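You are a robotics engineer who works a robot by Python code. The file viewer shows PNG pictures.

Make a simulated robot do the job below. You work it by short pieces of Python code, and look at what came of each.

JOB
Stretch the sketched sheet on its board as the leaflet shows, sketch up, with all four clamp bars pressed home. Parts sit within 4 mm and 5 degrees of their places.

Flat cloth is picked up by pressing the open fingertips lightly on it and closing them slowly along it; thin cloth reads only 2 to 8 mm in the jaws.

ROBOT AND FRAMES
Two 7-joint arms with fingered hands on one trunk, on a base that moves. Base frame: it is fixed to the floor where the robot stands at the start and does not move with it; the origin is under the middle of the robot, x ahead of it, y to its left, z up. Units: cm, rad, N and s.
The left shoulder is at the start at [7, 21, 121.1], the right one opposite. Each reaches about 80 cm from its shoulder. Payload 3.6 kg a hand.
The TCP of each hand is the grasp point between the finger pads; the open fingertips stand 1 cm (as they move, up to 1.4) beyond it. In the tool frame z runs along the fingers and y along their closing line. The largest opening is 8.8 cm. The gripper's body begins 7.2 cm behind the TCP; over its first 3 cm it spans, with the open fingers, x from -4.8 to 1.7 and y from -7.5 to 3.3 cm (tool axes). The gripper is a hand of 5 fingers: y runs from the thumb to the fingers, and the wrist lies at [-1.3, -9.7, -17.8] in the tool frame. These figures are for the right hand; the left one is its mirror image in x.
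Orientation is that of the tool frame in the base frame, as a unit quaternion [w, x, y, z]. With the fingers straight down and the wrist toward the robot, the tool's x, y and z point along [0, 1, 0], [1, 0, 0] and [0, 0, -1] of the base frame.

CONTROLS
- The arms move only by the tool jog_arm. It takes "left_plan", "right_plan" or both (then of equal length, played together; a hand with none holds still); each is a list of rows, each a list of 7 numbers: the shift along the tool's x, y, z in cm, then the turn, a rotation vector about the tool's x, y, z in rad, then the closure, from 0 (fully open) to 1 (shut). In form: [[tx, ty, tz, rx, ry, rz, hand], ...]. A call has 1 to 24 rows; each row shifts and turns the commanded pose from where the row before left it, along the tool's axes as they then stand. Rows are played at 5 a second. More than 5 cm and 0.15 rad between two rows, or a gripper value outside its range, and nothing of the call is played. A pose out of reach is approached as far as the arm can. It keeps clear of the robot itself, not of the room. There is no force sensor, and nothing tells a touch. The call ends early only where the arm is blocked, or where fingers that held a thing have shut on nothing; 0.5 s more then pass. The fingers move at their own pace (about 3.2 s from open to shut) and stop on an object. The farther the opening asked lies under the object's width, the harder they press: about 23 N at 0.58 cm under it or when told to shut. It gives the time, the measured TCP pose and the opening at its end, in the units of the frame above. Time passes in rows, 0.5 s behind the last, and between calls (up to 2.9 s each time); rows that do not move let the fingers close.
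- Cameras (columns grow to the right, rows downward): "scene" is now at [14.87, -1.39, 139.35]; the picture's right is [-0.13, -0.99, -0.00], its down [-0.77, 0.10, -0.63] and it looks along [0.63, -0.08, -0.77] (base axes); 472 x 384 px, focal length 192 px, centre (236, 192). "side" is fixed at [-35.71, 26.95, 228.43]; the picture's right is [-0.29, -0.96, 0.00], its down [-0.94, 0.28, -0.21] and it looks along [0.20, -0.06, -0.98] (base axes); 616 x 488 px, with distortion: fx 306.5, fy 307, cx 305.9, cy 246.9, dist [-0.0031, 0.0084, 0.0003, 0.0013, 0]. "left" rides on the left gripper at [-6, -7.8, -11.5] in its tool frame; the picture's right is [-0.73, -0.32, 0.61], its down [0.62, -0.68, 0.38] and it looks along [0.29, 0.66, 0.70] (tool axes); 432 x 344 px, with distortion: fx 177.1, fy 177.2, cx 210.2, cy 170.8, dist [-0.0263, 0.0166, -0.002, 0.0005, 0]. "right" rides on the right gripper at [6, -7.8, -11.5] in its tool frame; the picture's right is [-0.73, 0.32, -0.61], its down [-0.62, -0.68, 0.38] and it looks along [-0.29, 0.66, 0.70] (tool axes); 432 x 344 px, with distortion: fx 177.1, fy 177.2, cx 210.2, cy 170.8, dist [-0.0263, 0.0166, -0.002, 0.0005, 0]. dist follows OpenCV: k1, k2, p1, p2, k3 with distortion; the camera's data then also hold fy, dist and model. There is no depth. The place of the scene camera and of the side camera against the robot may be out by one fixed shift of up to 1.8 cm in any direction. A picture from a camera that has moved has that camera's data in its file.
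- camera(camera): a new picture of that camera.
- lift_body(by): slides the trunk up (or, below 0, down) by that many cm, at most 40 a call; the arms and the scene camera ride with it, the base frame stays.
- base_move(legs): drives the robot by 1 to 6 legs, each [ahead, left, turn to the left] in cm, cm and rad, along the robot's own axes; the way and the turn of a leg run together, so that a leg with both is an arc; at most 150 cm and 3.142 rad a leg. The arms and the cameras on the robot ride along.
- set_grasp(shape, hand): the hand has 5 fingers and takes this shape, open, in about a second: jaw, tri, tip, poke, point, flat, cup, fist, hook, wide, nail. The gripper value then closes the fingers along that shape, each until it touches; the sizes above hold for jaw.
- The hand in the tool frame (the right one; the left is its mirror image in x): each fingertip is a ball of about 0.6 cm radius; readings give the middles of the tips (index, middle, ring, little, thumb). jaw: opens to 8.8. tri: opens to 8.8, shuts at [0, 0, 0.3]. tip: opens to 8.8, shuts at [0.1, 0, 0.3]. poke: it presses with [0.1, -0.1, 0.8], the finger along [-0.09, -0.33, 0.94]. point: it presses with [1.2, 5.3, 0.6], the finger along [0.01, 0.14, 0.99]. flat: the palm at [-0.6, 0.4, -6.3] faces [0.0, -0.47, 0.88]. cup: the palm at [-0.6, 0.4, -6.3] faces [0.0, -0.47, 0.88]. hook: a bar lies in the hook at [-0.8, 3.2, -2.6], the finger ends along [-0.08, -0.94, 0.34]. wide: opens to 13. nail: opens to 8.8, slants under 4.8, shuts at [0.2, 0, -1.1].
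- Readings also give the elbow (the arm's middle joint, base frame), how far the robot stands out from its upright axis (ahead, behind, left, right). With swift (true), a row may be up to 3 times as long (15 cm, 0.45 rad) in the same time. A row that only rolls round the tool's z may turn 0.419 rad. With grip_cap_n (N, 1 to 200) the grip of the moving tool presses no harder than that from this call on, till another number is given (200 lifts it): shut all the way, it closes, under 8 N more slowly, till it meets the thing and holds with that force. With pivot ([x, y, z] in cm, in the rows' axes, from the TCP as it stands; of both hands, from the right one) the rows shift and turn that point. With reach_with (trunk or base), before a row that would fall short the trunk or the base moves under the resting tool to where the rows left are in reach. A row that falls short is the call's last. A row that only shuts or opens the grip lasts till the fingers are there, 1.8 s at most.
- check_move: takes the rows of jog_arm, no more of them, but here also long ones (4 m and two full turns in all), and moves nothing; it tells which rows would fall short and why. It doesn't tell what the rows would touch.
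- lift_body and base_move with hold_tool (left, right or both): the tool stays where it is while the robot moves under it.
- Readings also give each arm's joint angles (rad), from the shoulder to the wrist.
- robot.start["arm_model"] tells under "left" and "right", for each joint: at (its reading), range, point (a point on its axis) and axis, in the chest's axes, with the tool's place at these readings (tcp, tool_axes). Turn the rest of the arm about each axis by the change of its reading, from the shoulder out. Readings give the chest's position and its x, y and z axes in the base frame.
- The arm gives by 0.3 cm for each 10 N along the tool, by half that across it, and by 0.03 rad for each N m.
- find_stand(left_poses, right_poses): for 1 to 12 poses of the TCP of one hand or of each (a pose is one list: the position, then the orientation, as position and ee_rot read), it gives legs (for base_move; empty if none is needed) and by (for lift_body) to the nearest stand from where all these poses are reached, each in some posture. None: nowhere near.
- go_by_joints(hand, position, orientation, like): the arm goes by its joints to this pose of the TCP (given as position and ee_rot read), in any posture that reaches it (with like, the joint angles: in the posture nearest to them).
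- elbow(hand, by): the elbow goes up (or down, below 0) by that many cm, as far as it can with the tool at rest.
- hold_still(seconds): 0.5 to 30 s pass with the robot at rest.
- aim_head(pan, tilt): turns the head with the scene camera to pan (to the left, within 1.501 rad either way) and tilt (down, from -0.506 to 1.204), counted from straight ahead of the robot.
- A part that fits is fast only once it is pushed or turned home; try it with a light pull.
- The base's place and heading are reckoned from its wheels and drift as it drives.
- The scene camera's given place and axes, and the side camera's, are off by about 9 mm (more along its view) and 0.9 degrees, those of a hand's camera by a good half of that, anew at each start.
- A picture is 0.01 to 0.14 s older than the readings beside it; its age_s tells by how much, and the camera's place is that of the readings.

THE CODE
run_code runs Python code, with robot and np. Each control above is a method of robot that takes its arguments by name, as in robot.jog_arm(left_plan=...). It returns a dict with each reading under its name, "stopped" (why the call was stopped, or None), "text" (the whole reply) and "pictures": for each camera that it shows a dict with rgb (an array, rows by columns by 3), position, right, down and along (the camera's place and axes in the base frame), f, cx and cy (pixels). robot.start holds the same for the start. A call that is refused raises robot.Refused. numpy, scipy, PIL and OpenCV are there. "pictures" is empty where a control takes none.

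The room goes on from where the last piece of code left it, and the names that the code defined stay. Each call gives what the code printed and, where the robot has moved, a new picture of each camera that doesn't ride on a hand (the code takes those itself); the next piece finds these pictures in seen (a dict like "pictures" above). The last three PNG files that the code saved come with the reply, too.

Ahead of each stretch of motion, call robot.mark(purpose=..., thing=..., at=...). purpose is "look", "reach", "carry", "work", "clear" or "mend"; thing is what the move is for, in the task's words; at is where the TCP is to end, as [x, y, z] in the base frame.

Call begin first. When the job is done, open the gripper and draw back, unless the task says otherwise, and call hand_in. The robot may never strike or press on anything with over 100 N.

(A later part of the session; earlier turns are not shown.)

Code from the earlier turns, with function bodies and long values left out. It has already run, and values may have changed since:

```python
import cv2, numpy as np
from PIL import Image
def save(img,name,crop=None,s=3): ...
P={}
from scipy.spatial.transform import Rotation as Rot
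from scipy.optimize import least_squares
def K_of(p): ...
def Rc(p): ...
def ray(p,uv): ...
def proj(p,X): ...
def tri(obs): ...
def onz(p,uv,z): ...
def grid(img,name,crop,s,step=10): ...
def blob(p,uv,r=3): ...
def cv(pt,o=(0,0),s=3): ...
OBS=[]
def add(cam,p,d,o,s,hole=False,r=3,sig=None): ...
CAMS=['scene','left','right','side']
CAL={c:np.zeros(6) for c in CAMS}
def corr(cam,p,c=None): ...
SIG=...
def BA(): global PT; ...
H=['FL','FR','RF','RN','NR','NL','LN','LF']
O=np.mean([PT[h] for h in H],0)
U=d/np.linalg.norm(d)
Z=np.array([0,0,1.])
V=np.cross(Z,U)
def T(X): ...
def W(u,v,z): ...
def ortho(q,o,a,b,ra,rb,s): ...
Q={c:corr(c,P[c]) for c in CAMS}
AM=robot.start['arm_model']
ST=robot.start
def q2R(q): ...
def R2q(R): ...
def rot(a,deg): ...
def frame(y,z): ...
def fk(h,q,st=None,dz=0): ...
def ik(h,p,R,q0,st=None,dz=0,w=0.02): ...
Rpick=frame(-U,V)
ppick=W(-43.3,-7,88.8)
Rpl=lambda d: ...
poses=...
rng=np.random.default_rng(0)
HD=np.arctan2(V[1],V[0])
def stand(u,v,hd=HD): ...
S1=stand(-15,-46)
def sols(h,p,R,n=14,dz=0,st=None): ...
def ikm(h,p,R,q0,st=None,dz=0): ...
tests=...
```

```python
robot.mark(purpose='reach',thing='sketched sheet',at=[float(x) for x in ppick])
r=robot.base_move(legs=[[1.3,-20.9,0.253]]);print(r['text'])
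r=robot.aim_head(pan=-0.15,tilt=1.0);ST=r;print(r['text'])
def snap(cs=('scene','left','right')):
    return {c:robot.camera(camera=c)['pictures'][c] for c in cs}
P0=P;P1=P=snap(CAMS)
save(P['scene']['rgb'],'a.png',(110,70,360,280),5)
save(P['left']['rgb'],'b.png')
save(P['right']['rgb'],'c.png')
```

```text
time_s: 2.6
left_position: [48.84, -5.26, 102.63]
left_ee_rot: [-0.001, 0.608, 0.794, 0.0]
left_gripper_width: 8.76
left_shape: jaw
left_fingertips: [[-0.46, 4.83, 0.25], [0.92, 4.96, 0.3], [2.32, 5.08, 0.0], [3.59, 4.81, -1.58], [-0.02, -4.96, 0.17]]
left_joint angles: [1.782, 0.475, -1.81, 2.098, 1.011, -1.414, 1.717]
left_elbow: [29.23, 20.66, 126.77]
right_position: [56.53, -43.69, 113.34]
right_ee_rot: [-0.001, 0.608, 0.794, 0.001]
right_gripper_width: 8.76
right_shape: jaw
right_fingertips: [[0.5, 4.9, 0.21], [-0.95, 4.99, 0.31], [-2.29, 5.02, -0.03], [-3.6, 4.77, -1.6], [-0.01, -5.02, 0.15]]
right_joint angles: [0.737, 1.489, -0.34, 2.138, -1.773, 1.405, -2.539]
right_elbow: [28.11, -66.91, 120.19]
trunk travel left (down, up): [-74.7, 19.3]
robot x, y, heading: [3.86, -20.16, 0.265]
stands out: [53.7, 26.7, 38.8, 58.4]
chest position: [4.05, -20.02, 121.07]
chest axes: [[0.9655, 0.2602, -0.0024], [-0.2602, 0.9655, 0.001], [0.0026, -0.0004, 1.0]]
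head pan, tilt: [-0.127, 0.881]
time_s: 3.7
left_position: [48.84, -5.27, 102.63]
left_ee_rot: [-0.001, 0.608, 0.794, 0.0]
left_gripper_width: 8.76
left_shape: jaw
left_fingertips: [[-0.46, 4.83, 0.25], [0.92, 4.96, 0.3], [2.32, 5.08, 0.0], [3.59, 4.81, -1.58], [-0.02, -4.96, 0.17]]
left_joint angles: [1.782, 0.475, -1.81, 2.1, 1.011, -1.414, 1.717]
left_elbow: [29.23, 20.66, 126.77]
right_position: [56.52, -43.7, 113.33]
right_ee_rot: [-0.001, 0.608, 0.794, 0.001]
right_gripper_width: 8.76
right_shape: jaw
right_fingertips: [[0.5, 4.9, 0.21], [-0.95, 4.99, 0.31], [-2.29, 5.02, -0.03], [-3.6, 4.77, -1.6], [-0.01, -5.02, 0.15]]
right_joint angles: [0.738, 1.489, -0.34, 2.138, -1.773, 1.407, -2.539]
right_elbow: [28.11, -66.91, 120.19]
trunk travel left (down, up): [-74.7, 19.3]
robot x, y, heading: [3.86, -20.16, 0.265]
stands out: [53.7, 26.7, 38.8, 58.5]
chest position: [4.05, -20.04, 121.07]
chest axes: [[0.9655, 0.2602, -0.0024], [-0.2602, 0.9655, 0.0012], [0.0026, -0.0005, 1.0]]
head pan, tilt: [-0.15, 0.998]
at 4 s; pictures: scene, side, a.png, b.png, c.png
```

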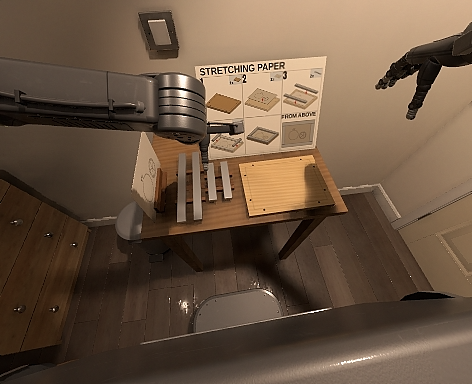

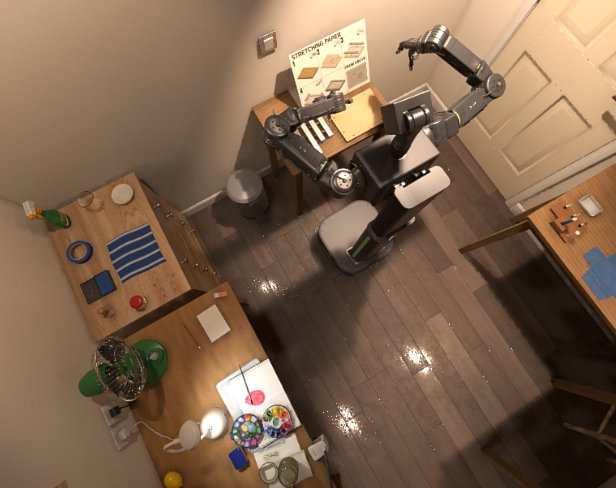

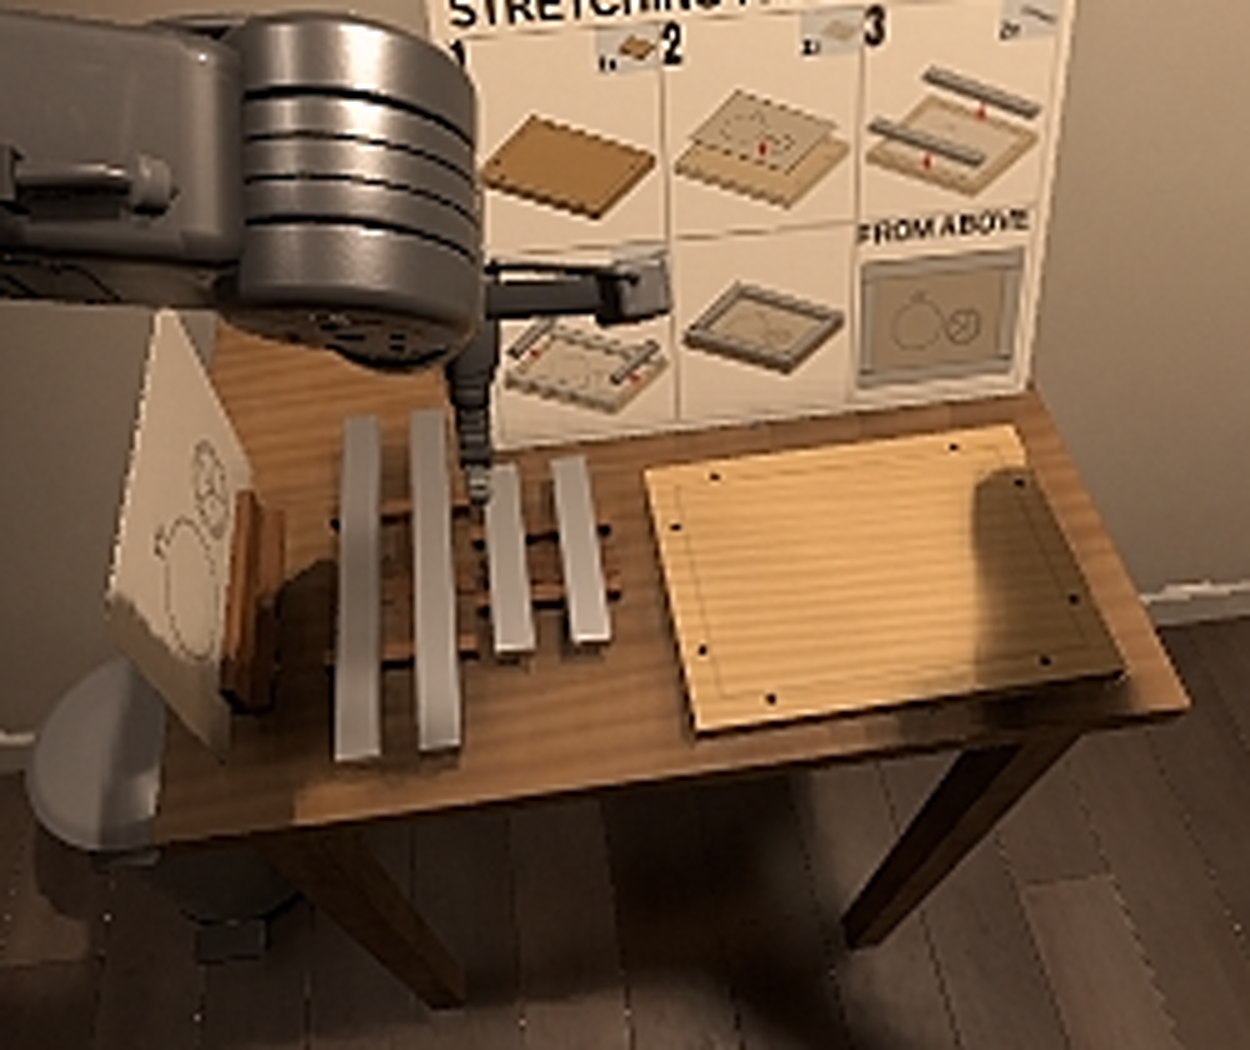

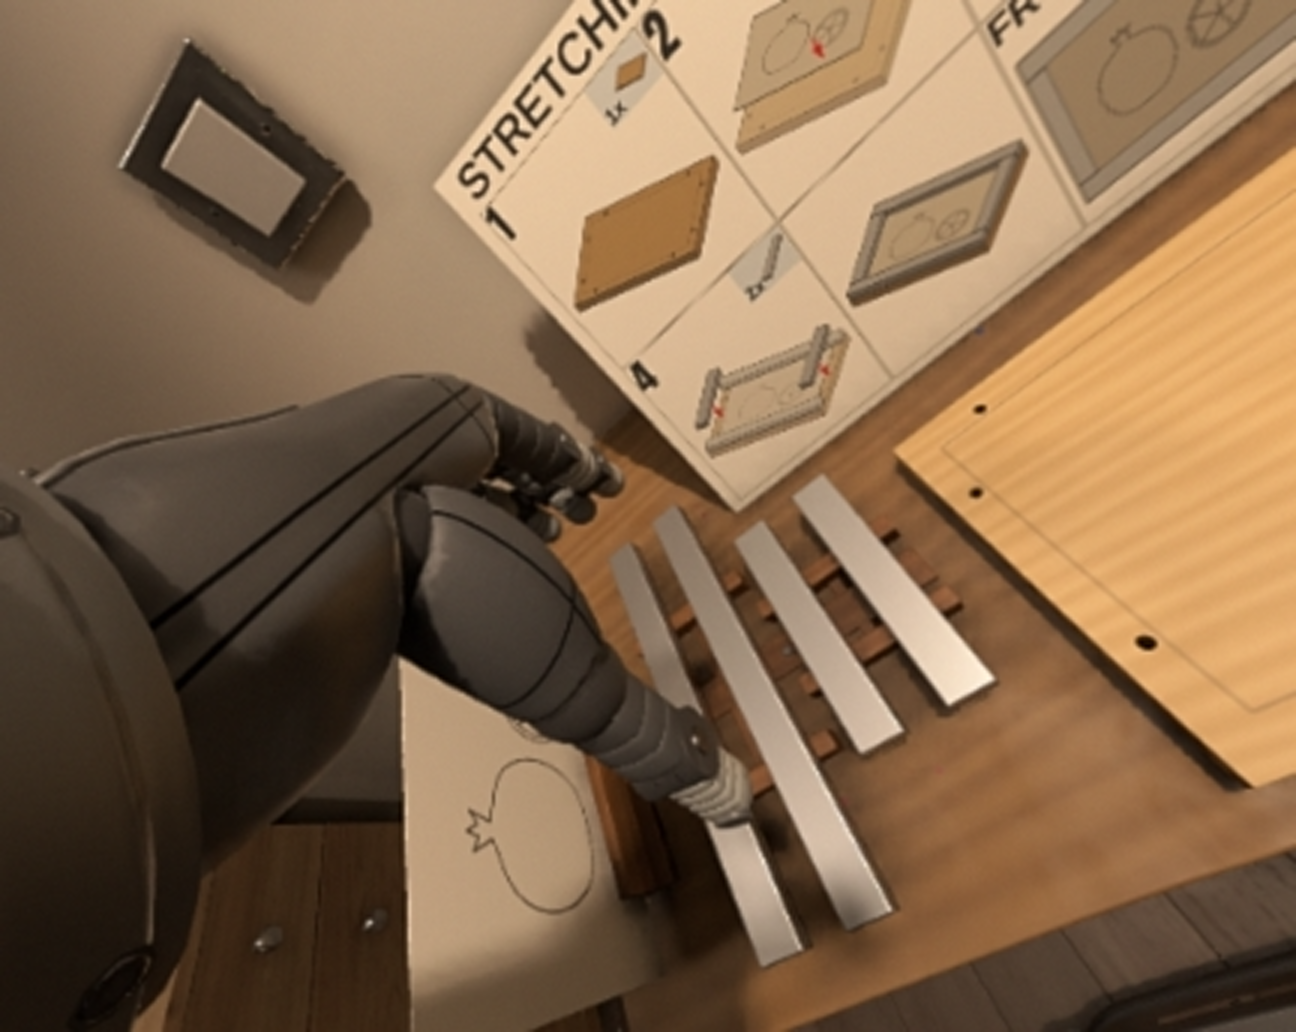

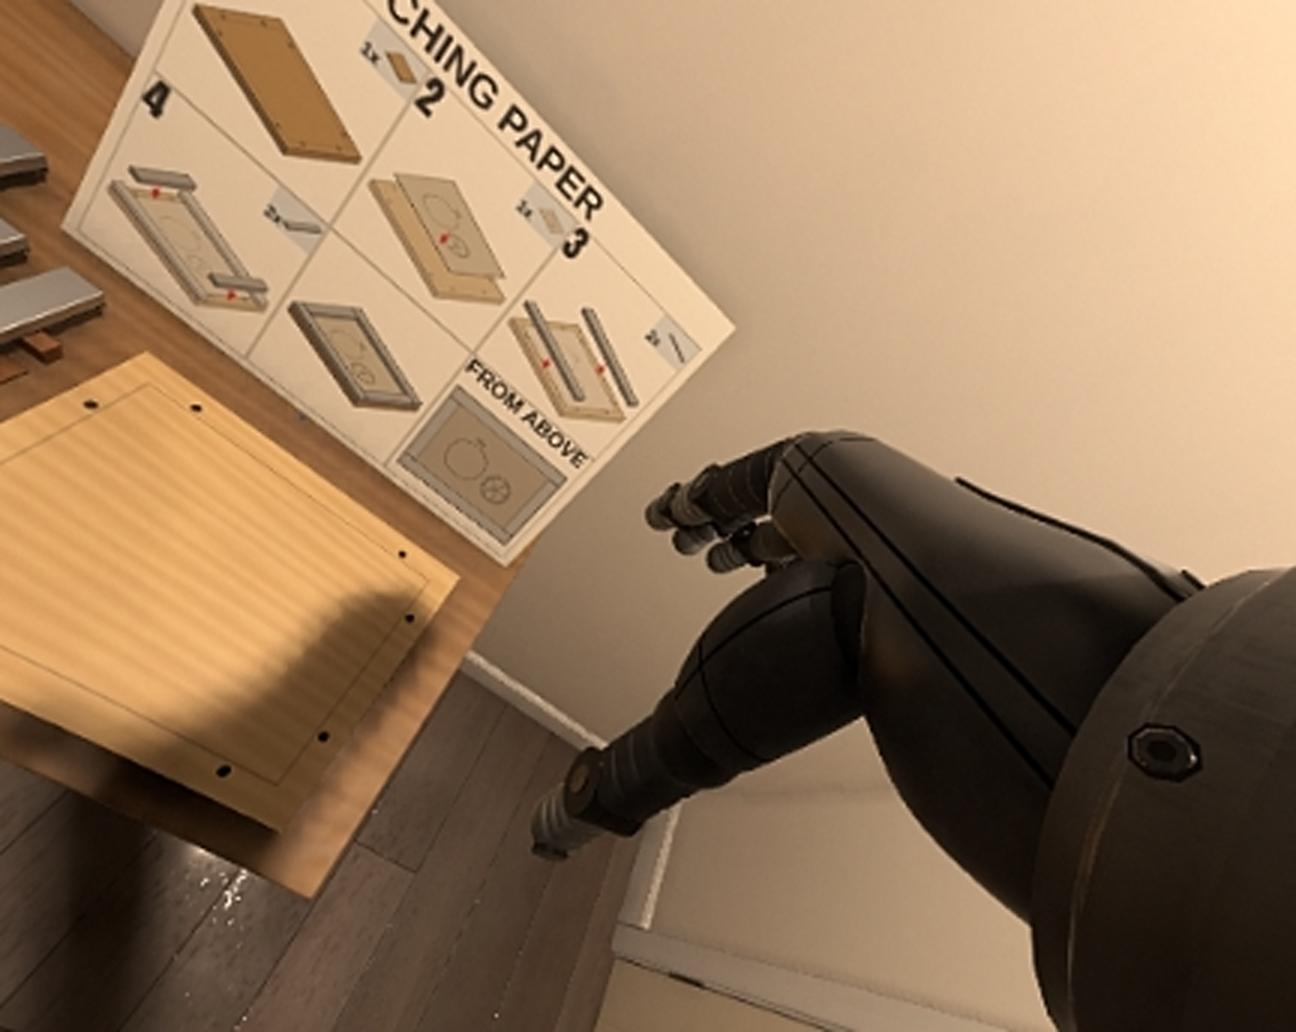

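```python
for c in P0: P0[c]['old']=True
P1['side']['old']=True
add('scene',P['scene'],dict(FL=(714,477),FR=(954,447),RF=(1020,483),RN=(1073,599),NR=(1044,661),NL=(771,698),LN=(702,650),LF=(675,526)),(110,70),5,True,2)
add('left',P['left'],dict(FL=(980,409),LF=(976,493),LN=(1146,642)),(0,0),3,True,5)
add('right',P['right'],dict(FL=(196,407),FR=(402,554),RF=(410,618),RN=(323,737),NR=(223,770),LF=(91,404)),(0,0),3,True,3)
add('scene',P['scene'],dict(cFL=(643,470),cFR=(1014,424),cNL=(697,731),A_nl=(336,760),A_nr=(379,755),B_nl=(419,750),B_nr=(461,745),C_nl=(497,652),C_nr=(534,648),D_nl=(572,642),D_nr=(610,638),A_fl=(345,418),A_fr=(377,415),B_fl=(411,412),B_fr=(443,409),D_fl=(552,460),D_fr=(585,456),
  sNB=(224,760),sNT=(104,603),sFB=(256,478)),(110,70),5)
add('left',P['left'],dict(cFL=(893,450),lBL=(737,512),lTL=(432,186),A_nl=(763,968),A_nr=(806,950),B_nl=(848,931),B_nr=(893,911),C_nl=(864,755),C_nr=(905,732),D_nl=(950,707),D_nr=(996,680),A_fl=(609,558),A_fr=(631,542),B_fl=(652,523),B_fr=(676,505),C_fl=(735,540),C_fr=(762,520),D_fl=(793,496),D_fr=(822,473)),(0,0),3)
add('right',P['right'],dict(cFL=(146,351),cFR=(461,578),lTR=(736,328),lBR=(505,568),lBL=(61,229),D_fl=(66,266),D_fr=(103,292),tNR=(311,897)),(0,0),3)
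add('left',P0['left'],dict(sNB=(665,1069),sFB=(266,509)),(150,110),5)
add('scene',P0['scene'],dict(sNB=(418,955)),(150,160),10,sig=1)
add('side',P0['side'],dict(sNT=(397,965)),(240,10),7,sig=1)
BP=np.array([O[0],O[1],81.8,HD,9.15,12.6]); DR=np.zeros(3)
def holes(b):
    v=np.array([np.cos(b[3]),np.sin(b[3]),0]);u=np.cross(v,Z)
    L=dict(FL=(-9,b[4]),FR=(9,b[4]),NL=(-9,-b[4]),NR=(9,-b[4]),LF=(-b[5],5),LN=(-b[5],-5),RF=(b[5],5),RN=(b[5],-5))
    return {k:b[:3]+x*u+y*v for k,(x,y) in L.items()}
def corr(cam,p,c=None,dr=None):
    c=CAL[cam] if c is None else c; dr=DR if dr is None else dr
    R0=Rc(p); R=R0@cv2.Rodrigues(np.array(c[3:6]))[0]; pos=np.array(p['position'])+R0@c[:3]
    if p.get('old'):
        D=cv2.Rodrigues(np.array([0,0,dr[2]]))[0]; R=D@R; pos=D@pos+[dr[0],dr[1],0]
    q=dict(p); q['position']=pos; q['right'],q['down'],q['along']=R.T
    return q
def BA(verbose=True):
    global PT,BP,DR,O,U,V
    names=sorted({o[2] for o in OBS}-set(H)); names=[n for n in names if sum(o[2]==n for o in OBS)>1]
    X0=np.array([tri([(corr(o[0],o[1]),o[3]) for o in OBS if o[2]==n])[0] for n in names])
    al=names+H; groups={}
    for o in OBS:
        if o[2] in al: groups.setdefault(id(o[1]),[]).append(o)
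    G=[(g[0][0],g[0][1],[al.index(o[2]) for o in g],np.array([o[3] for o in g]),np.array([[o[4]] for o in g])) for g in groups.values()]
    n=len(G); k0=33+6*n
    def f(x):
        r=[];hs=holes(x[24:30]);X=np.r_[x[k0:].reshape(-1,3),[hs[h] for h in H]]
        for j,(c,p,ix,uv,sg) in enumerate(G):
            i=CAMS.index(c); e=x[33+6*j:39+6*j]
            r.append(((proj(corr(c,p,x[6*i:6*i+6]+e,x[30:33]),X[ix])-uv)/sg).ravel())
        for i,c in enumerate(CAMS): r.append(x[6*i:6*i+6]/SIG[c])
        r.append(x[30:33]/[.6,.6,.015]); r.append((x[33:k0].reshape(-1,6)/[.05,.05,.05,.0015,.0015,.0015]).ravel())
        return np.concatenate(r)
    s=least_squares(f,np.r_[np.concatenate([CAL[c] for c in CAMS]),BP,DR,np.zeros(6*n),X0.ravel()],loss='soft_l1',f_scale=2,x_scale='jac',max_nfev=25)
    for i,c in enumerate(CAMS): CAL[c]=s.x[6*i:6*i+6]; print(c,CAL[c][:3],np.degrees(CAL[c][3:]))
    BP=s.x[24:30];DR=s.x[30:33];O=BP[:3].copy();V=np.array([np.cos(BP[3]),np.sin(BP[3]),0]);U=np.cross(V,Z)
    PT={n:s.x[k0+3*i:k0+3+3*i] for i,n in enumerate(names)};PT.update(holes(BP))
    print('rms',np.sqrt((s.fun**2).mean()),np.abs(s.fun).max(),'board',BP,np.degrees(BP[3]),'drift',DR[:2],np.degrees(DR[2]))
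    print('sd',np.sqrt(np.diag(np.linalg.inv(s.jac.T@s.jac)))[24:27])
BA()
for k,v in PT.items(): print(k,T(v))
Q={c:corr(c,P[c]) for c in CAMS}
grid(P['right']['rgb'],'a.png',(0,30,60,130),10)
grid(P0['right']['rgb'],'b.png',(0,40,80,170),8)
Image.fromarray(np.vstack([ortho(Q[c],W(-43.2,0,0),V,Z,(-12,22),(77,102),24) for c in ('left','scene')])).save('c.png')
```

```text
scene [-0.66  1.08  1.66] [-1.13 -0.26  0.3 ]
left [ 0.37  0.15 -0.07] [ 0.07 -0.13 -0.03]
right [ 0.36 -0.36 -0.56] [0.23 0.08 0.28]
side [-0.56 -0.46  0.46] [ 0.03  0.2  -0.4 ]
rms 0.4787409100408602 4.011367767967215 board [ 56.36 -28.85  82.03   0.26   9.09  12.57] 14.985229693419521 drift [-0.08  0.27] 0.21583682866553092
sd [0.31 0.3  0.32]
A_fl [-35.33  18.1   82.93]
A_fr [-33.06  18.25  82.59]
A_nl [-35.88  -9.49  82.84]
A_nr [-33.37  -9.52  82.62]
B_fl [-30.45  17.89  82.98]
B_fr [-28.06  17.97  82.75]
B_nl [-30.89  -9.55  82.72]
B_nr [-28.43  -9.58  82.68]
C_fl [-25.48  11.79  82.97]
C_fr [-23.15  11.96  82.6 ]
C_nl [-25.73  -3.52  82.77]
C_nr [-23.32  -3.48  82.62]
D_fl [-20.53  11.73  82.93]
D_fr [-18.12  11.74  82.87]
D_nl [-20.79  -3.56  82.8 ]
D_nr [-18.34  -3.54  82.7 ]
cFL [-13.96  10.44  81.97]
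cFR [14.11 10.48 81.98]
cNL [-13.98 -10.36  81.65]
cNR [ 14.   -10.45  81.96]
lBL [-24.66  15.27  80.58]
lBR [17.23 14.75 80.57]
lTL [-24.56  30.57 106.45]
lTR [ 17.36  29.65 106.68]
sFB [-49.91  30.54  64.09]
sNB [-42.85  -8.07  81.52]
sNT [-42.6   -6.98  98.11]
tNL [-47.42 -12.09  80.47]
tNR [ 18.23 -12.7   79.96]
FL [-9.    9.09 82.03]
FR [ 9.    9.09 82.03]
NL [-9.   -9.09 82.03]
NR [ 9.   -9.09 82.03]
LF [-12.57   5.    82.03]
LN [-12.57  -5.    82.03]
RF [12.57  5.   82.03]
RN [12.57 -5.   82.03]
at 4 s; pictures: a.png, b.png, c.png
```

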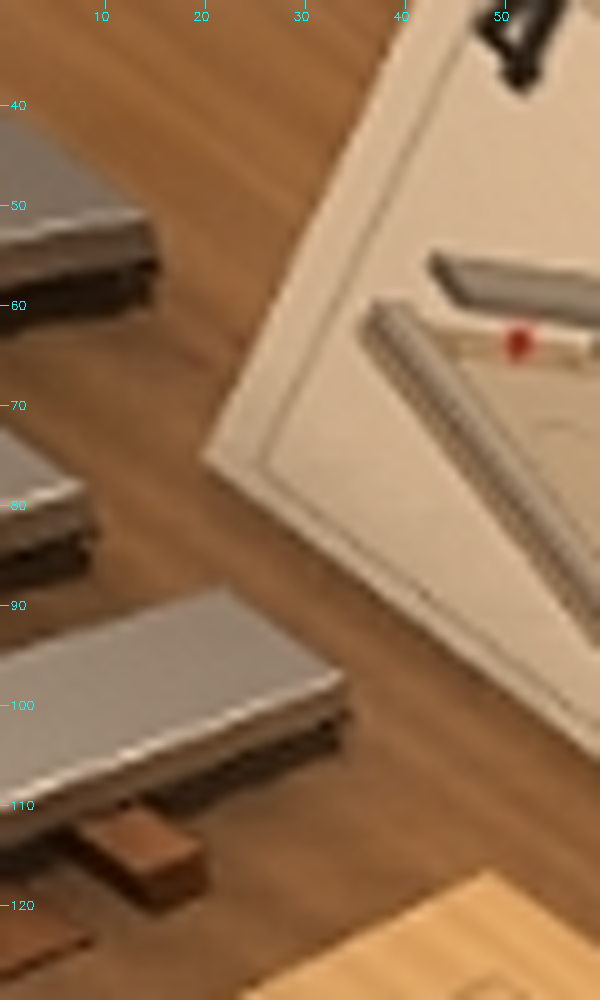

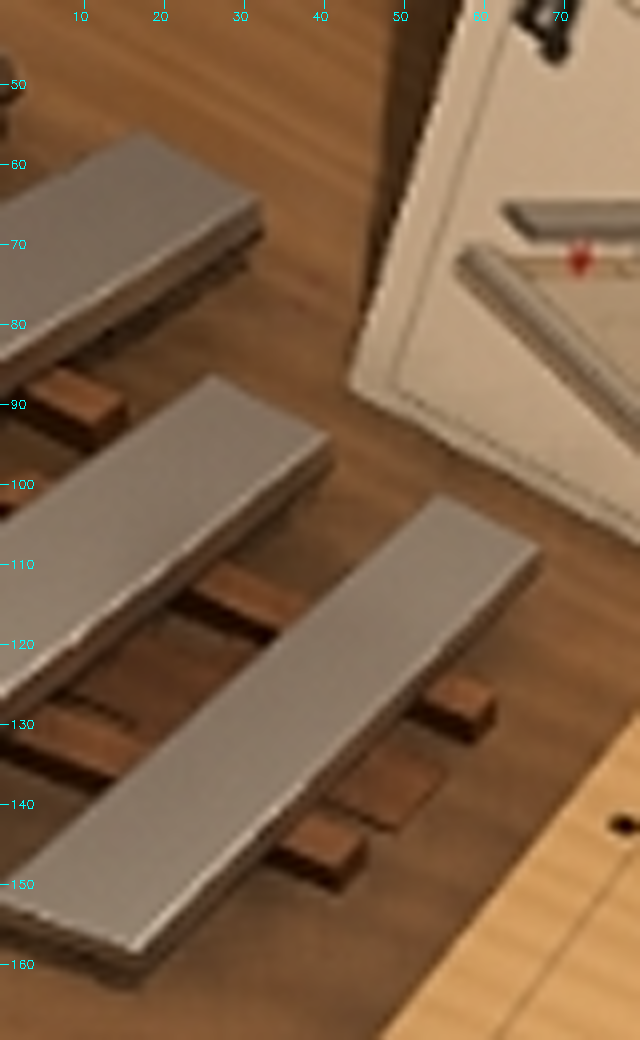

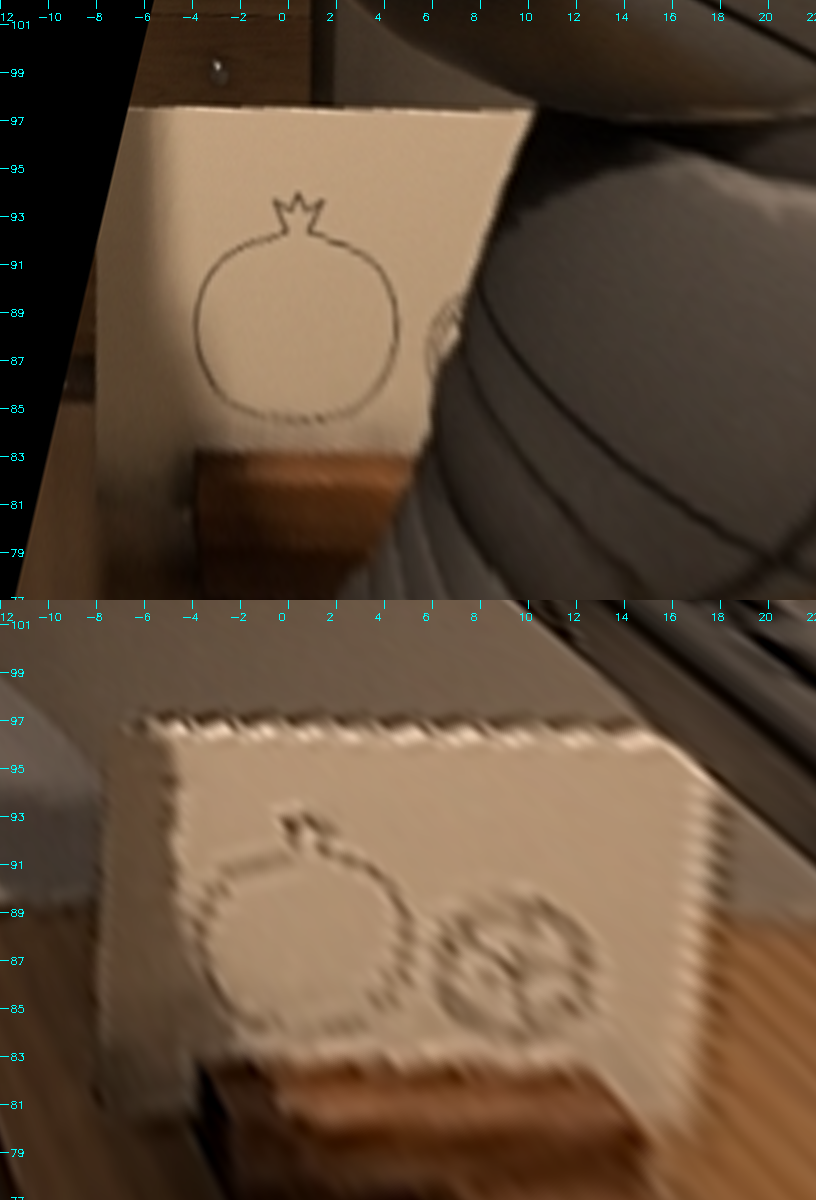

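```python
OBS[:]=[o for o in OBS if o[2]!='sFB']
Rpick=frame(-U,V); ppre=W(-42.7,-13,89.6)
ql=np.array(ST['left_joint angles'])
qpre,e=ik('left',ppre,Rpick,np.array([-.5,.3,-.4,2.05,1.6,.95,.15]));print(qpre,e)
for s in np.linspace(0,1,11):
    p,R,pts,_=fk('left',ql+(qpre-ql)*s); print(round(s,1),T(p),T(p+R@[0,6,1]),T(p+R@[0,-6,1]),'wr',T(pts[5]),'el',T(pts[3]))
```

```text
[-0.57  0.16 -0.47  2.05  1.4   1.14  0.11] 3.314723920091353e-06
0.0 [-25.03  -1.52 102.64] [-25.04   4.48 101.63] [-25.02  -7.52 101.65] wr [-26.22 -11.18 120.44] el [-54.78 -13.51 126.4 ]
0.1 [-16.75  -7.86  99.11] [-14.64  -2.51  97.13] [-18.44 -13.7   99.2 ] wr [-24.69 -12.2  117.27] el [-53.82 -12.65 120.07]
0.2 [ -9.89 -14.03  99.55] [-6.05 -9.66 97.77] [-12.91 -19.31  99.75] wr [-23.64 -13.26 114.46] el [-52.89 -13.27 113.64]
0.3 [ -5.19 -18.16 103.1 ] [ -0.43 -14.42 102.49] [ -8.74 -23.07 102.63] wr [-23.08 -14.27 111.83] el [-51.99 -15.37 107.45]
0.4 [ -3.17 -19.08 108.01] [  1.45 -15.23 108.91] [ -6.27 -24.13 106.64] wr [-23.05 -15.2  109.17] el [-51.14 -18.85 101.83]
0.5 [ -4.13 -16.73 112.14] [ -0.69 -12.14 114.17] [ -5.81 -22.28 110.29] wr [-23.53 -16.17 106.26] el [-50.33 -23.56  97.11]
0.6 [ -8.04 -12.2  113.61] [ -6.63  -6.74 115.89] [ -7.63 -18.06 112.05] wr [-24.53 -17.4  103.  ] el [-49.55 -29.27  93.54]
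0.7 [-14.6   -7.47 111.33] [-15.61  -1.71 112.99] [-11.9  -12.89 110.7 ] wr [-26.02 -19.2   99.35] el [-48.81 -35.71  91.35]
0.8 [-23.17  -4.89 105.48] [-26.51   0.15 106.11] [-18.51  -8.79 105.83] wr [-27.96 -21.88  95.47] el [-48.12 -42.54  90.67]
0.9 [-32.88  -6.42  97.46] [-38.    -3.13  97.34] [-27.04  -7.95  98.17] wr [-30.31 -25.69  91.66] el [-47.45 -49.41  91.58]
1.0 [-42.7 -13.   89.6] [-48.7 -12.   89.6] [-36.7 -12.   89.6] wr [-33.01 -30.78  88.34] el [-46.81 -55.94  94.05]
at 4 s; pictures: none, as the robot has not moved
```

```python
for al in (0,10,20,30):
    R=rot(U,-al)@Rpick
    print(al,R[:,2])
    for q in sols('left',W(-42.7,-7,89.6),R,n=24):
        if q[5]<0: print('   ',q,T(fk('left',q)[2][3]))
        else: print('  f',np.r_[q[:4],q[4]-np.pi*np.sign(q[4]),-q[5],q[6]+np.pi],T(fk('left',q)[2][3]))
```

```text
0 [0.97 0.26 0.  ]
    [-0.52 -0.4  -0.05  1.96 -2.18 -0.56 -2.86] [-31.07 -53.15  95.23]
    [-0.52 -0.36 -0.08  1.96 -2.12 -0.6  -2.91] [-32.27 -53.31  94.77]
    [-0.51 -0.24 -0.16  1.96 -1.97 -0.7  -3.  ] [-35.37 -53.44  93.74]
  f [-0.52 -0.3  -0.12  1.96 -2.04 -0.65  3.32] [-33.83 -53.43  94.23]
  f [-0.51 -0.29 -0.13  1.96 -2.02 -0.66  3.31] [-34.11 -53.44  94.14]
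  f [-0.51 -0.25 -0.16  1.96 -1.98 -0.7   3.29] [-35.17 -53.45  93.8 ]
  f [-0.5  -0.23 -0.17  1.96 -1.95 -0.72  3.27] [-35.83 -53.43  93.61]
  f [-0.28  0.32 -0.63  1.96 -1.49 -1.33  3.16] [-51.21 -47.42  91.89]
  f [-0.22  0.38 -0.7   1.96 -1.44 -1.41  3.17] [-52.88 -45.92  92.14]
  f [-0.22  0.38 -0.7   1.96 -1.44 -1.41  3.17] [-52.88 -45.92  92.14]
10 [ 0.95  0.25 -0.17]
    [-0.46 -0.04 -0.33  2.07 -1.52 -0.94  2.85] [-41.17 -52.81  92.46]
    [-0.34  0.24 -0.53  2.07 -1.37 -1.25  2.9 ] [-49.01 -49.23  91.79]
    [-0.24  0.37 -0.67  2.07 -1.29 -1.41  2.94] [-52.64 -46.42  92.14]
    [-0.24  0.37 -0.67  2.07 -1.29 -1.41  2.94] [-52.64 -46.42  92.14]
    [-0.24  0.37 -0.67  2.07 -1.29 -1.41  2.94] [-52.64 -46.42  92.14]
  f [-0.51 -0.2  -0.22  2.07 -1.62 -0.76  2.85] [-36.47 -53.71  93.57]
  f [-0.24  0.37 -0.67  2.07 -1.29 -1.41  2.94] [-52.63 -46.43  92.14]
  f [-0.24  0.37 -0.67  2.07 -1.29 -1.41  2.94] [-52.63 -46.43  92.14]
  f [-0.24  0.37 -0.67  2.07 -1.29 -1.41  2.94] [-52.63 -46.43  92.14]
  f [-0.24  0.37 -0.67  2.07 -1.29 -1.41  2.94] [-52.63 -46.43  92.14]
20 [ 0.91  0.24 -0.34]
    [-0.27  0.31 -0.6   2.16 -1.16 -1.41  2.68] [-50.93 -47.11  91.76]
  f [-0.52 -0.35 -0.16  2.16 -1.41 -0.7   2.44] [-32.2  -53.39  94.84]
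  f [-0.51 -0.26 -0.21  2.16 -1.38 -0.8   2.47] [-34.7  -53.35  93.9 ]
  f [-0.48 -0.16 -0.27  2.16 -1.35 -0.9   2.49] [-37.43 -53.03  93.06]
  f [-0.27  0.31 -0.59  2.16 -1.16 -1.41  2.68] [-50.92 -47.12  91.76]
  f [-0.27  0.31 -0.59  2.16 -1.16 -1.41  2.68] [-50.92 -47.12  91.76]
30 [ 0.84  0.22 -0.5 ]
    [-0.49 -0.4  -0.17  2.22 -1.21 -0.83  2.09] [-30.76 -52.1   94.93]
    [-0.49 -0.4  -0.17  2.22 -1.21 -0.83  2.09] [-30.76 -52.1   94.93]
    [-0.48 -0.35 -0.19  2.22 -1.21 -0.88  2.11] [-32.12 -52.12  94.33]
    [-0.45 -0.24 -0.25  2.22 -1.19 -0.99  2.17] [-35.35 -51.88  93.12]
    [-0.33  0.09 -0.43  2.22 -1.09 -1.32  2.33] [-44.86 -49.06  91.23]
    [-0.29  0.18 -0.5   2.22 -1.06 -1.41  2.38] [-47.38 -47.75  91.17]
    [-0.29  0.18 -0.5   2.22 -1.06 -1.41  2.38] [-47.38 -47.75  91.17]
    [-0.29  0.18 -0.5   2.22 -1.06 -1.41  2.38] [-47.38 -47.75  91.17]
  f [-0.45 -0.22 -0.25  2.22 -1.18 -1.    2.17] [-35.67 -51.84  93.02]
  f [-0.29  0.18 -0.49  2.22 -1.06 -1.41  2.38] [-47.24 -47.83  91.17]
  f [-0.29  0.18 -0.5   2.22 -1.06 -1.41  2.38] [-47.37 -47.76  91.18]
  f [-0.29  0.18 -0.5   2.22 -1.06 -1.41  2.38] [-47.37 -47.76  91.18]
  f [-0.29  0.18 -0.5   2.22 -1.06 -1.41  2.38] [-47.37 -47.76  91.18]
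at 4 s; pictures: none, as the robot has not moved
```

```python
def lg(R): return Rot.from_matrix(R).as_rotvec()
def ex(v): return Rot.from_rotvec(v).as_matrix()
def pose(h,st=None):
    st=st or ST; return np.array(st[h+'_position'],float),q2R(st[h+'_ee_rot'])
def optpath(h,q0,q1,n=16,wp=.15,wr=1.5):
    lo,hi=np.array(AM[h]['range']).T
    X0=np.linspace(q0,q1,n+1)[1:-1]
    def f(x):
        Qs=np.r_[[q0],x.reshape(-1,7),[q1]];F=[fk(h,q) for q in Qs]
        return np.concatenate([np.r_[Qs[i+1]-Qs[i],wp*(F[i+1][0]-F[i][0]),wr*lg(F[i+1][1]@F[i][1].T)] for i in range(n)])
    s=least_squares(f,np.clip(X0,lo+.01,hi-.01).ravel(),bounds=(np.tile(lo,n-1),np.tile(hi,n-1)),max_nfev=15)
    return np.r_[[q0],s.x.reshape(-1,7),[q1]]
def torows(start,ps):
    p,R=start;rows=[]
    for a,B,g in ps:
        rows.append([float(x) for x in np.r_[R.T@(a-p),lg(R.T@B),g]]);p,R=a,B
    return rows
qpre,e=ik('left',ppre,Rpick,np.array([-.6,0,-.35,2.05,1.35,.95,.1]))
Qs=optpath('left',ql,qpre,20)
ps=[]
for q in Qs[1:]:
    p,R,pts,_=fk('left',q);ps.append((p,R,0.));print(q,T(p),'tips',T(p+R@[0,6,1]),'wr',T(pts[5]))
rows=torows(pose('left'),ps);print(np.linalg.norm(np.array(rows)[:,3:6],axis=1))
print(robot.check_move(left_plan=rows)['text'])
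print(robot.check_move(left_plan=torows(pose('left'),[(ppre,Rpick,0)]))['text'])
```

```text
[ 1.63  0.61 -1.68  2.14  0.95 -1.35  1.63] [-25.76  -1.67 101.87] tips [-25.4    4.28 100.69] wr [-29.54 -10.66 119.66]
[ 1.47  0.72 -1.55  2.17  0.9  -1.27  1.55] [-26.52  -1.86 101.09] tips [-25.81   4.05  99.87] wr [-32.76 -10.36 118.42]
[ 1.29  0.82 -1.41  2.2   0.87 -1.16  1.47] [-27.29  -2.09 100.32] tips [-26.29   3.79  99.16] wr [-35.8  -10.29 116.81]
[ 1.11  0.89 -1.27  2.21  0.86 -1.05  1.39] [-28.09  -2.36  99.54] tips [-26.83   3.51  98.54] wr [-38.6  -10.45 114.89]
[ 0.92  0.95 -1.13  2.22  0.85 -0.92  1.32] [-28.89  -2.67  98.77] tips [-27.46   3.2   98.01] wr [-41.14 -10.81 112.74]
[ 0.73  0.99 -0.99  2.21  0.86 -0.78  1.24] [-29.7   -3.01  98.  ] tips [-28.18   2.86  97.53] wr [-43.41 -11.38 110.39]
[ 0.54  1.01 -0.86  2.2   0.88 -0.63  1.17] [-30.52  -3.39  97.24] tips [-29.     2.5   97.09] wr [-45.4  -12.17 107.88]
[ 0.36  1.02 -0.74  2.19  0.9  -0.49  1.09] [-31.35  -3.82  96.49] tips [-29.94   2.1   96.7 ] wr [-47.06 -13.23 105.22]
[ 0.18  1.   -0.62  2.17  0.93 -0.34  1.  ] [-32.2   -4.3   95.75] tips [-31.05   1.65  96.33] wr [-48.34 -14.6  102.44]
[ 0.01  0.96 -0.52  2.15  0.96 -0.2   0.92] [-33.06  -4.85  95.02] tips [-32.33   1.12  95.97] wr [-49.15 -16.33  99.61]
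[-0.14  0.9  -0.44  2.13  1.   -0.06  0.82] [-33.96  -5.47  94.33] tips [-33.82   0.48  95.6 ] wr [-49.39 -18.41  96.84]
[-0.27  0.82 -0.38  2.12  1.04  0.07  0.73] [-34.89  -6.18  93.68] tips [-35.5   -0.31  95.17] wr [-49.02 -20.73  94.28]
[-0.37  0.73 -0.35  2.1   1.07  0.2   0.64] [-35.85  -6.94  93.07] tips [-37.29  -1.26  94.68] wr [-48.04 -23.12  92.07]
[-0.45  0.63 -0.33  2.1   1.11  0.31  0.55] [-36.82  -7.75  92.49] tips [-39.15  -2.37  94.11] wr [-46.54 -25.42  90.3 ]
[-0.52  0.53 -0.32  2.09  1.14  0.43  0.47] [-37.79  -8.59  91.95] tips [-41.    -3.65  93.46] wr [-44.62 -27.47  88.98]
[-0.56  0.43 -0.33  2.08  1.17  0.54  0.39] [-38.78  -9.45  91.44] tips [-42.79  -5.08  92.75] wr [-42.39 -29.13  88.11]
[-0.6   0.32 -0.34  2.08  1.2   0.65  0.32] [-39.76 -10.32  90.96] tips [-44.49  -6.64  91.98] wr [-40.   -30.34  87.66]
[-0.62  0.22 -0.35  2.07  1.23  0.76  0.26] [-40.74 -11.21  90.49] tips [-46.06  -8.33  91.19] wr [-37.55 -31.03  87.58]
[-0.63  0.12 -0.36  2.06  1.26  0.87  0.2 ] [-41.72 -12.1   90.04] tips [-47.47 -10.13  90.39] wr [-35.18 -31.17  87.83]
[-0.64  0.02 -0.36  2.05  1.29  0.98  0.15] [-42.7 -13.   89.6] tips [-48.7 -12.   89.6] wr [-33.01 -30.78  88.34]
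[0.13 0.13 0.12 0.12 0.11 0.11 0.11 0.11 0.12 0.12 0.13 0.14 0.15 0.16 0.16 0.17 0.17 0.17 0.17 0.18]
every row is in reach
left fingertips at the last pose, as now bent (base frame): [[31.5, 13.9, 90.2], [31.6, 14.0, 88.8], [31.3, 14.0, 87.4], [29.8, 13.3, 86.1], [34.0, 4.3, 89.7]]
left hand would fall short: row 1 (row 1: joint 6, 7 at its end (1 is at the shoulder); short by 18.0 cm and 1.484 rad; another posture of the arm reaches the last pose; with reach_with the robot looks for a place from which the rows are in reach)
left fingertips at the last pose, as now bent (base frame): [[31.5, 13.9, 90.2], [31.6, 14.0, 88.8], [31.3, 14.0, 87.4], [29.8, 13.4, 86.1], [34.0, 4.3, 89.7]]
at 4 s; pictures: scene, side
```

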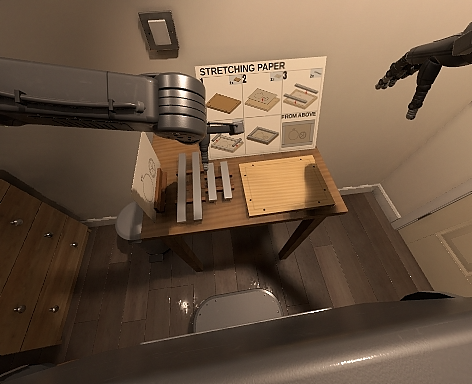

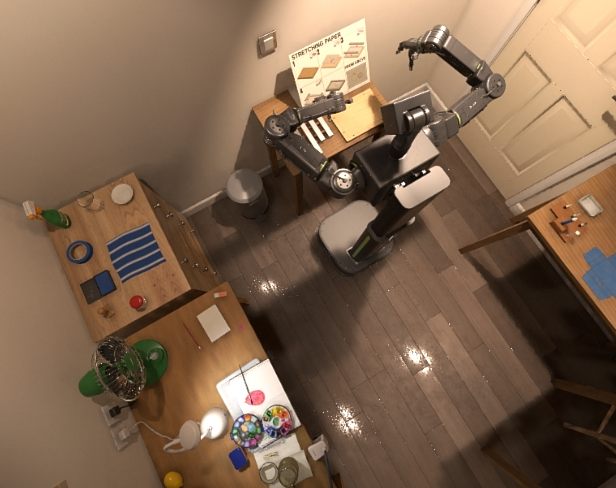

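```python
def handpts(h,p,R,w=8.8):
    y=w/2+.6
    L=[(.5,y,.3,.7),(-2.3,y,0,.7),(-3.6,y,-1.5,.7),(0,-y,.2,.7),(.8,(y+4)/2+.5,-3.5,1),(-3.6,(y+4)/2+.5,-4,1),(1,2.5,-7.5,1.2),(-3.6,2.5,-7.5,1.2),(0,-(y+4)/2,-4,1.3),(-1.3,-3,-9,4),(-1.3,-6.5,-13.5,4.5),(-1.3,-9.7,-17.8,5),(6,-7.8,-11.5,2)]
    L=np.array(L,float)
    if h=='left': L[:,0]*=-1
    return p+L[:,:3]@R.T,L[:,3]
def clear(h,p,R,box,w=8.8):
    X,r=handpts(h,p,R,w);X=np.array([T(x) for x in X]);b=np.array(box,float)
    return (np.linalg.norm(X-np.clip(X,b[:,0],b[:,1]),axis=1)-r).min()
def bez(Ps,s):
    Ps=[np.array(p,float) for p in Ps]
    while len(Ps)>1: Ps=[a*(1-s)+b*s for a,b in zip(Ps,Ps[1:])]
    return Ps[0]
def optpath(h,q0,q1,curve,n=16,wp=.3,wr=2.5):
    lo,hi=np.array(AM[h]['range']).T
    X0=np.linspace(q0,q1,n+1)[1:-1]
    def f(x):
        Qs=np.r_[[q0],x.reshape(-1,7),[q1]];F=[fk(h,q) for q in Qs]
        return np.concatenate([np.r_[Qs[i+1]-Qs[i],wp*(F[i+1][0]-curve((i+1)/n)),wr*cv2.Rodrigues(F[i+1][1]@F[i][1].T)[0].ravel()] for i in range(n)])
    S=np.zeros((13*n,7*(n-1)))
    for i in range(n): S[13*i:13*i+13,max(0,7*(i-1)):7*(i+1)]=1
    from scipy.optimize._numdiff import approx_derivative
    J=lambda x: approx_derivative(f,x,method='2-point',abs_step=1e-4,sparsity=S).toarray()
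    s=least_squares(f,np.clip(X0,lo+.01,hi-.01).ravel(),J,bounds=(np.tile(lo,n-1),np.tile(hi,n-1)),max_nfev=40)
    return np.r_[[q0],s.x.reshape(-1,7),[q1]]
SHEET=[(-43,-42.4),(-8.2,16),(81,98.3)];TABLE=[(-47.5,18.3),(-12.7,32),(70,83)]
Qs=optpath('left',ql,qpre,lambda s:bez([fk('left',ql)[0],W(-27,-16,98),ppre],s),23)
ps=[]
for i,q in enumerate(Qs[1:]):
    p,R,pts,_=fk('left',q);ps.append((p,R,min(.66,.06*(i+1))));print(q,T(p),round(clear('left',p,R,SHEET),1),round(clear('left',p,R,TABLE),1))
rows=torows(pose('left'),ps);print(np.linalg.norm(np.array(rows)[:,3:6],axis=1))
print(robot.check_move(left_plan=rows)['text'])
```

```text
[ 1.62  0.59 -1.67  2.19  0.91 -1.41  1.68] [-25.22  -2.72 102.22] 13.8 18.3
[ 1.42  0.68 -1.5   2.27  0.81 -1.41  1.64] [-25.47  -3.88 101.8 ] 13.3 17.7
[ 1.21  0.74 -1.33  2.34  0.71 -1.4   1.58] [-25.77  -4.99 101.36] 12.6 17.1
[ 0.99  0.78 -1.16  2.39  0.63 -1.36  1.53] [-26.13  -6.01 100.91] 11.2 16.6
[ 0.76  0.81 -0.99  2.44  0.56 -1.29  1.46] [-26.53  -6.98 100.44] 9.8 16.0
[ 0.53  0.81 -0.82  2.48  0.51 -1.2   1.4 ] [-26.99  -7.87  99.96] 8.5 15.5
[ 0.3   0.8  -0.65  2.5   0.47 -1.1   1.33] [-27.49  -8.69  99.47] 7.3 15.0
[ 0.08  0.76 -0.5   2.51  0.44 -0.97  1.24] [-28.04  -9.4   98.93] 6.3 14.3
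[-0.11  0.69 -0.38  2.51  0.43 -0.85  1.16] [-28.64 -10.05  98.36] 5.0 13.7
[-0.28  0.6  -0.28  2.51  0.42 -0.73  1.06] [-29.32 -10.74  97.85] 3.9 13.2
[-0.42  0.5  -0.21  2.51  0.43 -0.61  0.97] [-30.05 -11.35  97.34] 3.4 12.7
[-0.54  0.4  -0.17  2.49  0.45 -0.48  0.87] [-30.82 -11.86  96.77] 3.6 12.0
[-0.63  0.31 -0.14  2.46  0.49 -0.35  0.78] [-31.65 -12.29  96.19] 3.2 11.3
[-0.7   0.23 -0.13  2.42  0.55 -0.22  0.68] [-32.52 -12.66  95.59] 2.6 10.5
[-0.75  0.17 -0.14  2.38  0.62 -0.08  0.6 ] [-33.44 -12.97  94.98] 2.6 9.7
[-0.78  0.12 -0.15  2.34  0.7   0.05  0.52] [-34.42 -13.2   94.36] 2.7 8.9
[-0.8   0.08 -0.18  2.29  0.78  0.18  0.44] [-35.45 -13.37  93.72] 2.5 8.0
[-0.8   0.06 -0.2   2.25  0.86  0.31  0.37] [-36.52 -13.48  93.07] 2.1 7.1
[-0.79  0.04 -0.24  2.2   0.95  0.44  0.31] [-37.66 -13.51  92.4 ] 2.2 6.2
[-0.77  0.03 -0.27  2.16  1.03  0.58  0.26] [-38.84 -13.48  91.72] 2.6 5.2
[-0.73  0.02 -0.3   2.13  1.12  0.71  0.22] [-40.07 -13.39  91.03] 3.5 4.3
[-0.69  0.02 -0.33  2.09  1.21  0.85  0.18] [-41.36 -13.23  90.32] 4.6 3.5
[-0.64  0.02 -0.36  2.05  1.29  0.98  0.15] [-42.7 -13.   89.6] 5.8 2.8
[0.12 0.11 0.1  0.1  0.1  0.09 0.09 0.1  0.1  0.1  0.1  0.11 0.11 0.11 0.12 0.12 0.12 0.12 0.12 0.12 0.13 0.13 0.13]
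left hand would fall short: row 9, 10, 11 (row 9: joint 4 at its end (1 is at the shoulder); short by 1.1 cm and 0.105 rad; another posture of the arm reaches the last pose; with reach_with the robot looks for a place from which the rows are in reach)
left fingertips at the last pose, as now bent (base frame): [[31.5, 13.9, 90.1], [31.6, 14.0, 88.7], [31.3, 14.0, 87.3], [29.8, 13.4, 86.0], [34.0, 4.3, 89.6]]
at 4 s; pictures: scene, side
```

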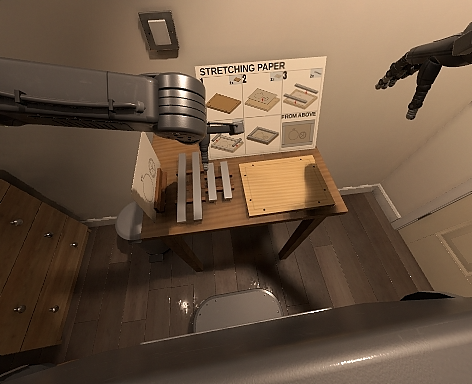

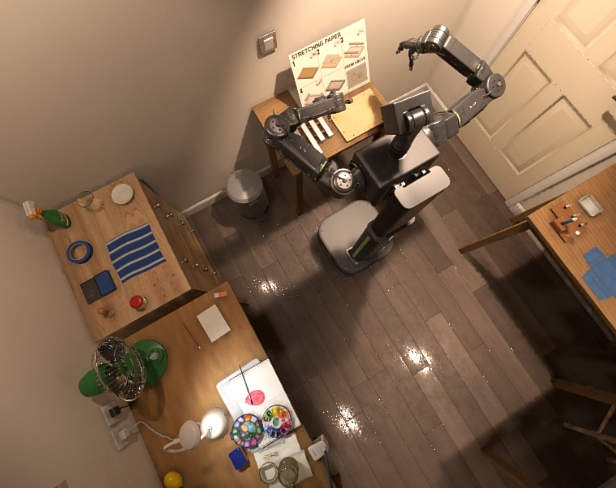

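```python
Qs=optpath('left',ql,qpre,lambda s:bez([fk('left',ql)[0],W(-26.5,-14.5,92),ppre],s),22)
ps=[];cl=[]
for i,q in enumerate(Qs[1:]):
    p,R,pts,_=fk('left',q);ps.append((p,R,min(.66,.06*(i+1))));cl.append((clear('left',p,R,SHEET,5),clear('left',p,R,TABLE)))
rows=torows(pose('left'),ps);print(np.linalg.norm(np.array(rows)[:,3:6],axis=1).max(),np.min(cl,0),Qs[:,3].max())
t=robot.check_move(left_plan=rows)['text'];print(t)
CMD={h:pose(h) for h in ('left','right')}; GR={'left':0.,'right':0.}
def rep(hs=('left','right')):
    print('t',ST['time_s'],'stopped',ST['stopped'],'chest',ST['chest position'])
    for h in hs:
        p,R=pose(h);print(h,T(p),'err',T(p)-T(CMD[h][0]),np.degrees(lg(R@CMD[h][1].T)),'w',ST[h+'_gripper_width'],ST[h+'_joint angles'])
def play(left=None,right=None,**kw):
    global ST
    a={}
    for h,ps in (('left',left),('right',right)):
        if ps: a[h+'_plan']=torows(CMD[h],ps)
    r=robot.jog_arm(**a,**kw);ST=r
    for h,ps in (('left',left),('right',right)):
        if ps: CMD[h]=(ps[-1][0],ps[-1][1]);GR[h]=ps[-1][2]
    rep([h for h,ps in (('left',left),('right',right)) if ps])
    if r['stopped']: print(r['text'])
    return r
if t.startswith('every') and np.min(cl)>1.8:
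    robot.mark(purpose='reach',thing='sketched sheet',at=[float(x) for x in W(-42.7,-7,89.6)])
    r=play(left=ps);print(r['text'])
    P2=P=snap();save(P['left']['rgb'],'a.png')
```

```text
0.12755567624275366 [3.09 2.8 ] 2.5006319101911876
left hand would fall short: row 18, 19, 20, 21, 22 (row 18: joint 7 at its end (1 is at the shoulder); short by 1.0 cm and 0.105 rad; another posture of the arm reaches the last pose; with reach_with the robot looks for a place from which the rows are in reach)
left fingertips at the last pose, as now bent (base frame): [[31.5, 13.9, 90.2], [31.6, 14.0, 88.8], [31.3, 14.0, 87.4], [29.8, 13.3, 86.1], [34.0, 4.3, 89.7]]
at 4 s; pictures: scene, side
```

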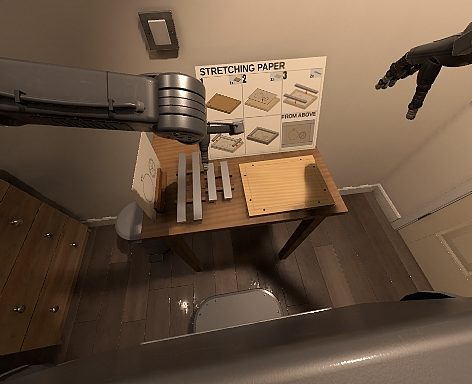

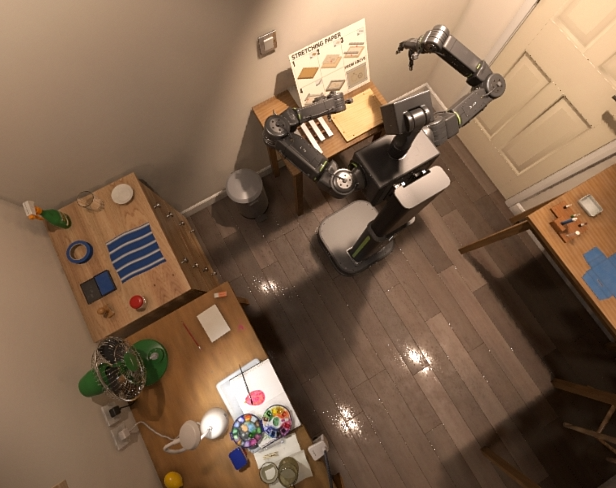

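```python
def jcheck(h,q0,q1,boxes,w=8.8,n=11,show=False):
    o=[];L=0;pp=None
    for s in np.linspace(0,1,n):
        p,R,pts,_=fk(h,q0+(q1-q0)*s);o.append([clear(h,p,R,b,w) for b in boxes])
        if pp is not None: L+=np.linalg.norm(p-pp)
        pp=p
        if show: print(T(p),np.array(o[-1]))
    return np.min(o,0),round(L,1)
for i in range(4,14):
    print(i,Qs[i],T(fk('left',Qs[i])[0]),jcheck('left',ql,Qs[i],[SHEET,TABLE]),jcheck('left',Qs[i],qpre,[SHEET,TABLE],3))
```

```text
4 [ 0.94  0.75 -1.19  2.38  0.53 -1.4   1.56] [-26.05  -5.75  99.04] (array([10.39, 14.8 ]), np.float64(8.0)) (array([1.76, 2.8 ]), np.float64(63.3))
5 [ 0.7   0.76 -1.02  2.43  0.42 -1.36  1.49] [-26.45  -6.66  98.23] (array([ 9.01, 13.89]), np.float64(11.1)) (array([1.43, 2.8 ]), np.float64(56.4))
6 [ 0.46  0.74 -0.85  2.46  0.33 -1.29  1.42] [-26.92  -7.51  97.45] (array([ 7.83, 12.99]), np.float64(14.8)) (array([1.57, 2.8 ]), np.float64(49.8))
7 [ 0.22  0.7  -0.69  2.49  0.25 -1.2   1.34] [-27.45  -8.29  96.7 ] (array([ 6.78, 12.14]), np.float64(19.1)) (array([1.8, 2.8]), np.float64(43.7))
8 [ 0.    0.63 -0.54  2.5   0.19 -1.09  1.25] [-28.04  -9.02  95.99] (array([ 5.54, 11.36]), np.float64(24.3)) (array([1.22, 2.8 ]), np.float64(38.0))
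9 [-0.19  0.53 -0.42  2.5   0.16 -0.96  1.16] [-28.69  -9.69  95.31] (array([ 4.52, 10.66]), np.float64(30.5)) (array([0.93, 2.8 ]), np.float64(32.9))
10 [-0.35  0.42 -0.32  2.49  0.16 -0.81  1.06] [-29.41 -10.31  94.67] (array([ 3.95, 10.01]), np.float64(37.7)) (array([1.14, 2.8 ]), np.float64(28.5))
11 [-0.49  0.31 -0.24  2.47  0.19 -0.65  0.96] [-30.18 -10.86  94.06] (array([3.79, 9.42]), np.float64(45.2)) (array([1.61, 2.8 ]), np.float64(24.7))
12 [-0.59  0.21 -0.19  2.44  0.24 -0.5   0.86] [-31.02 -11.36  93.48] (array([3.54, 8.81]), np.float64(52.6)) (array([1.35, 2.8 ]), np.float64(21.4))
13 [-0.67  0.12 -0.15  2.4   0.32 -0.34  0.76] [-31.92 -11.79  92.94] (array([2.77, 8.09]), np.float64(59.5)) (array([1.41, 2.8 ]), np.float64(18.3))
at 4 s; pictures: none, as the robot has not moved
```

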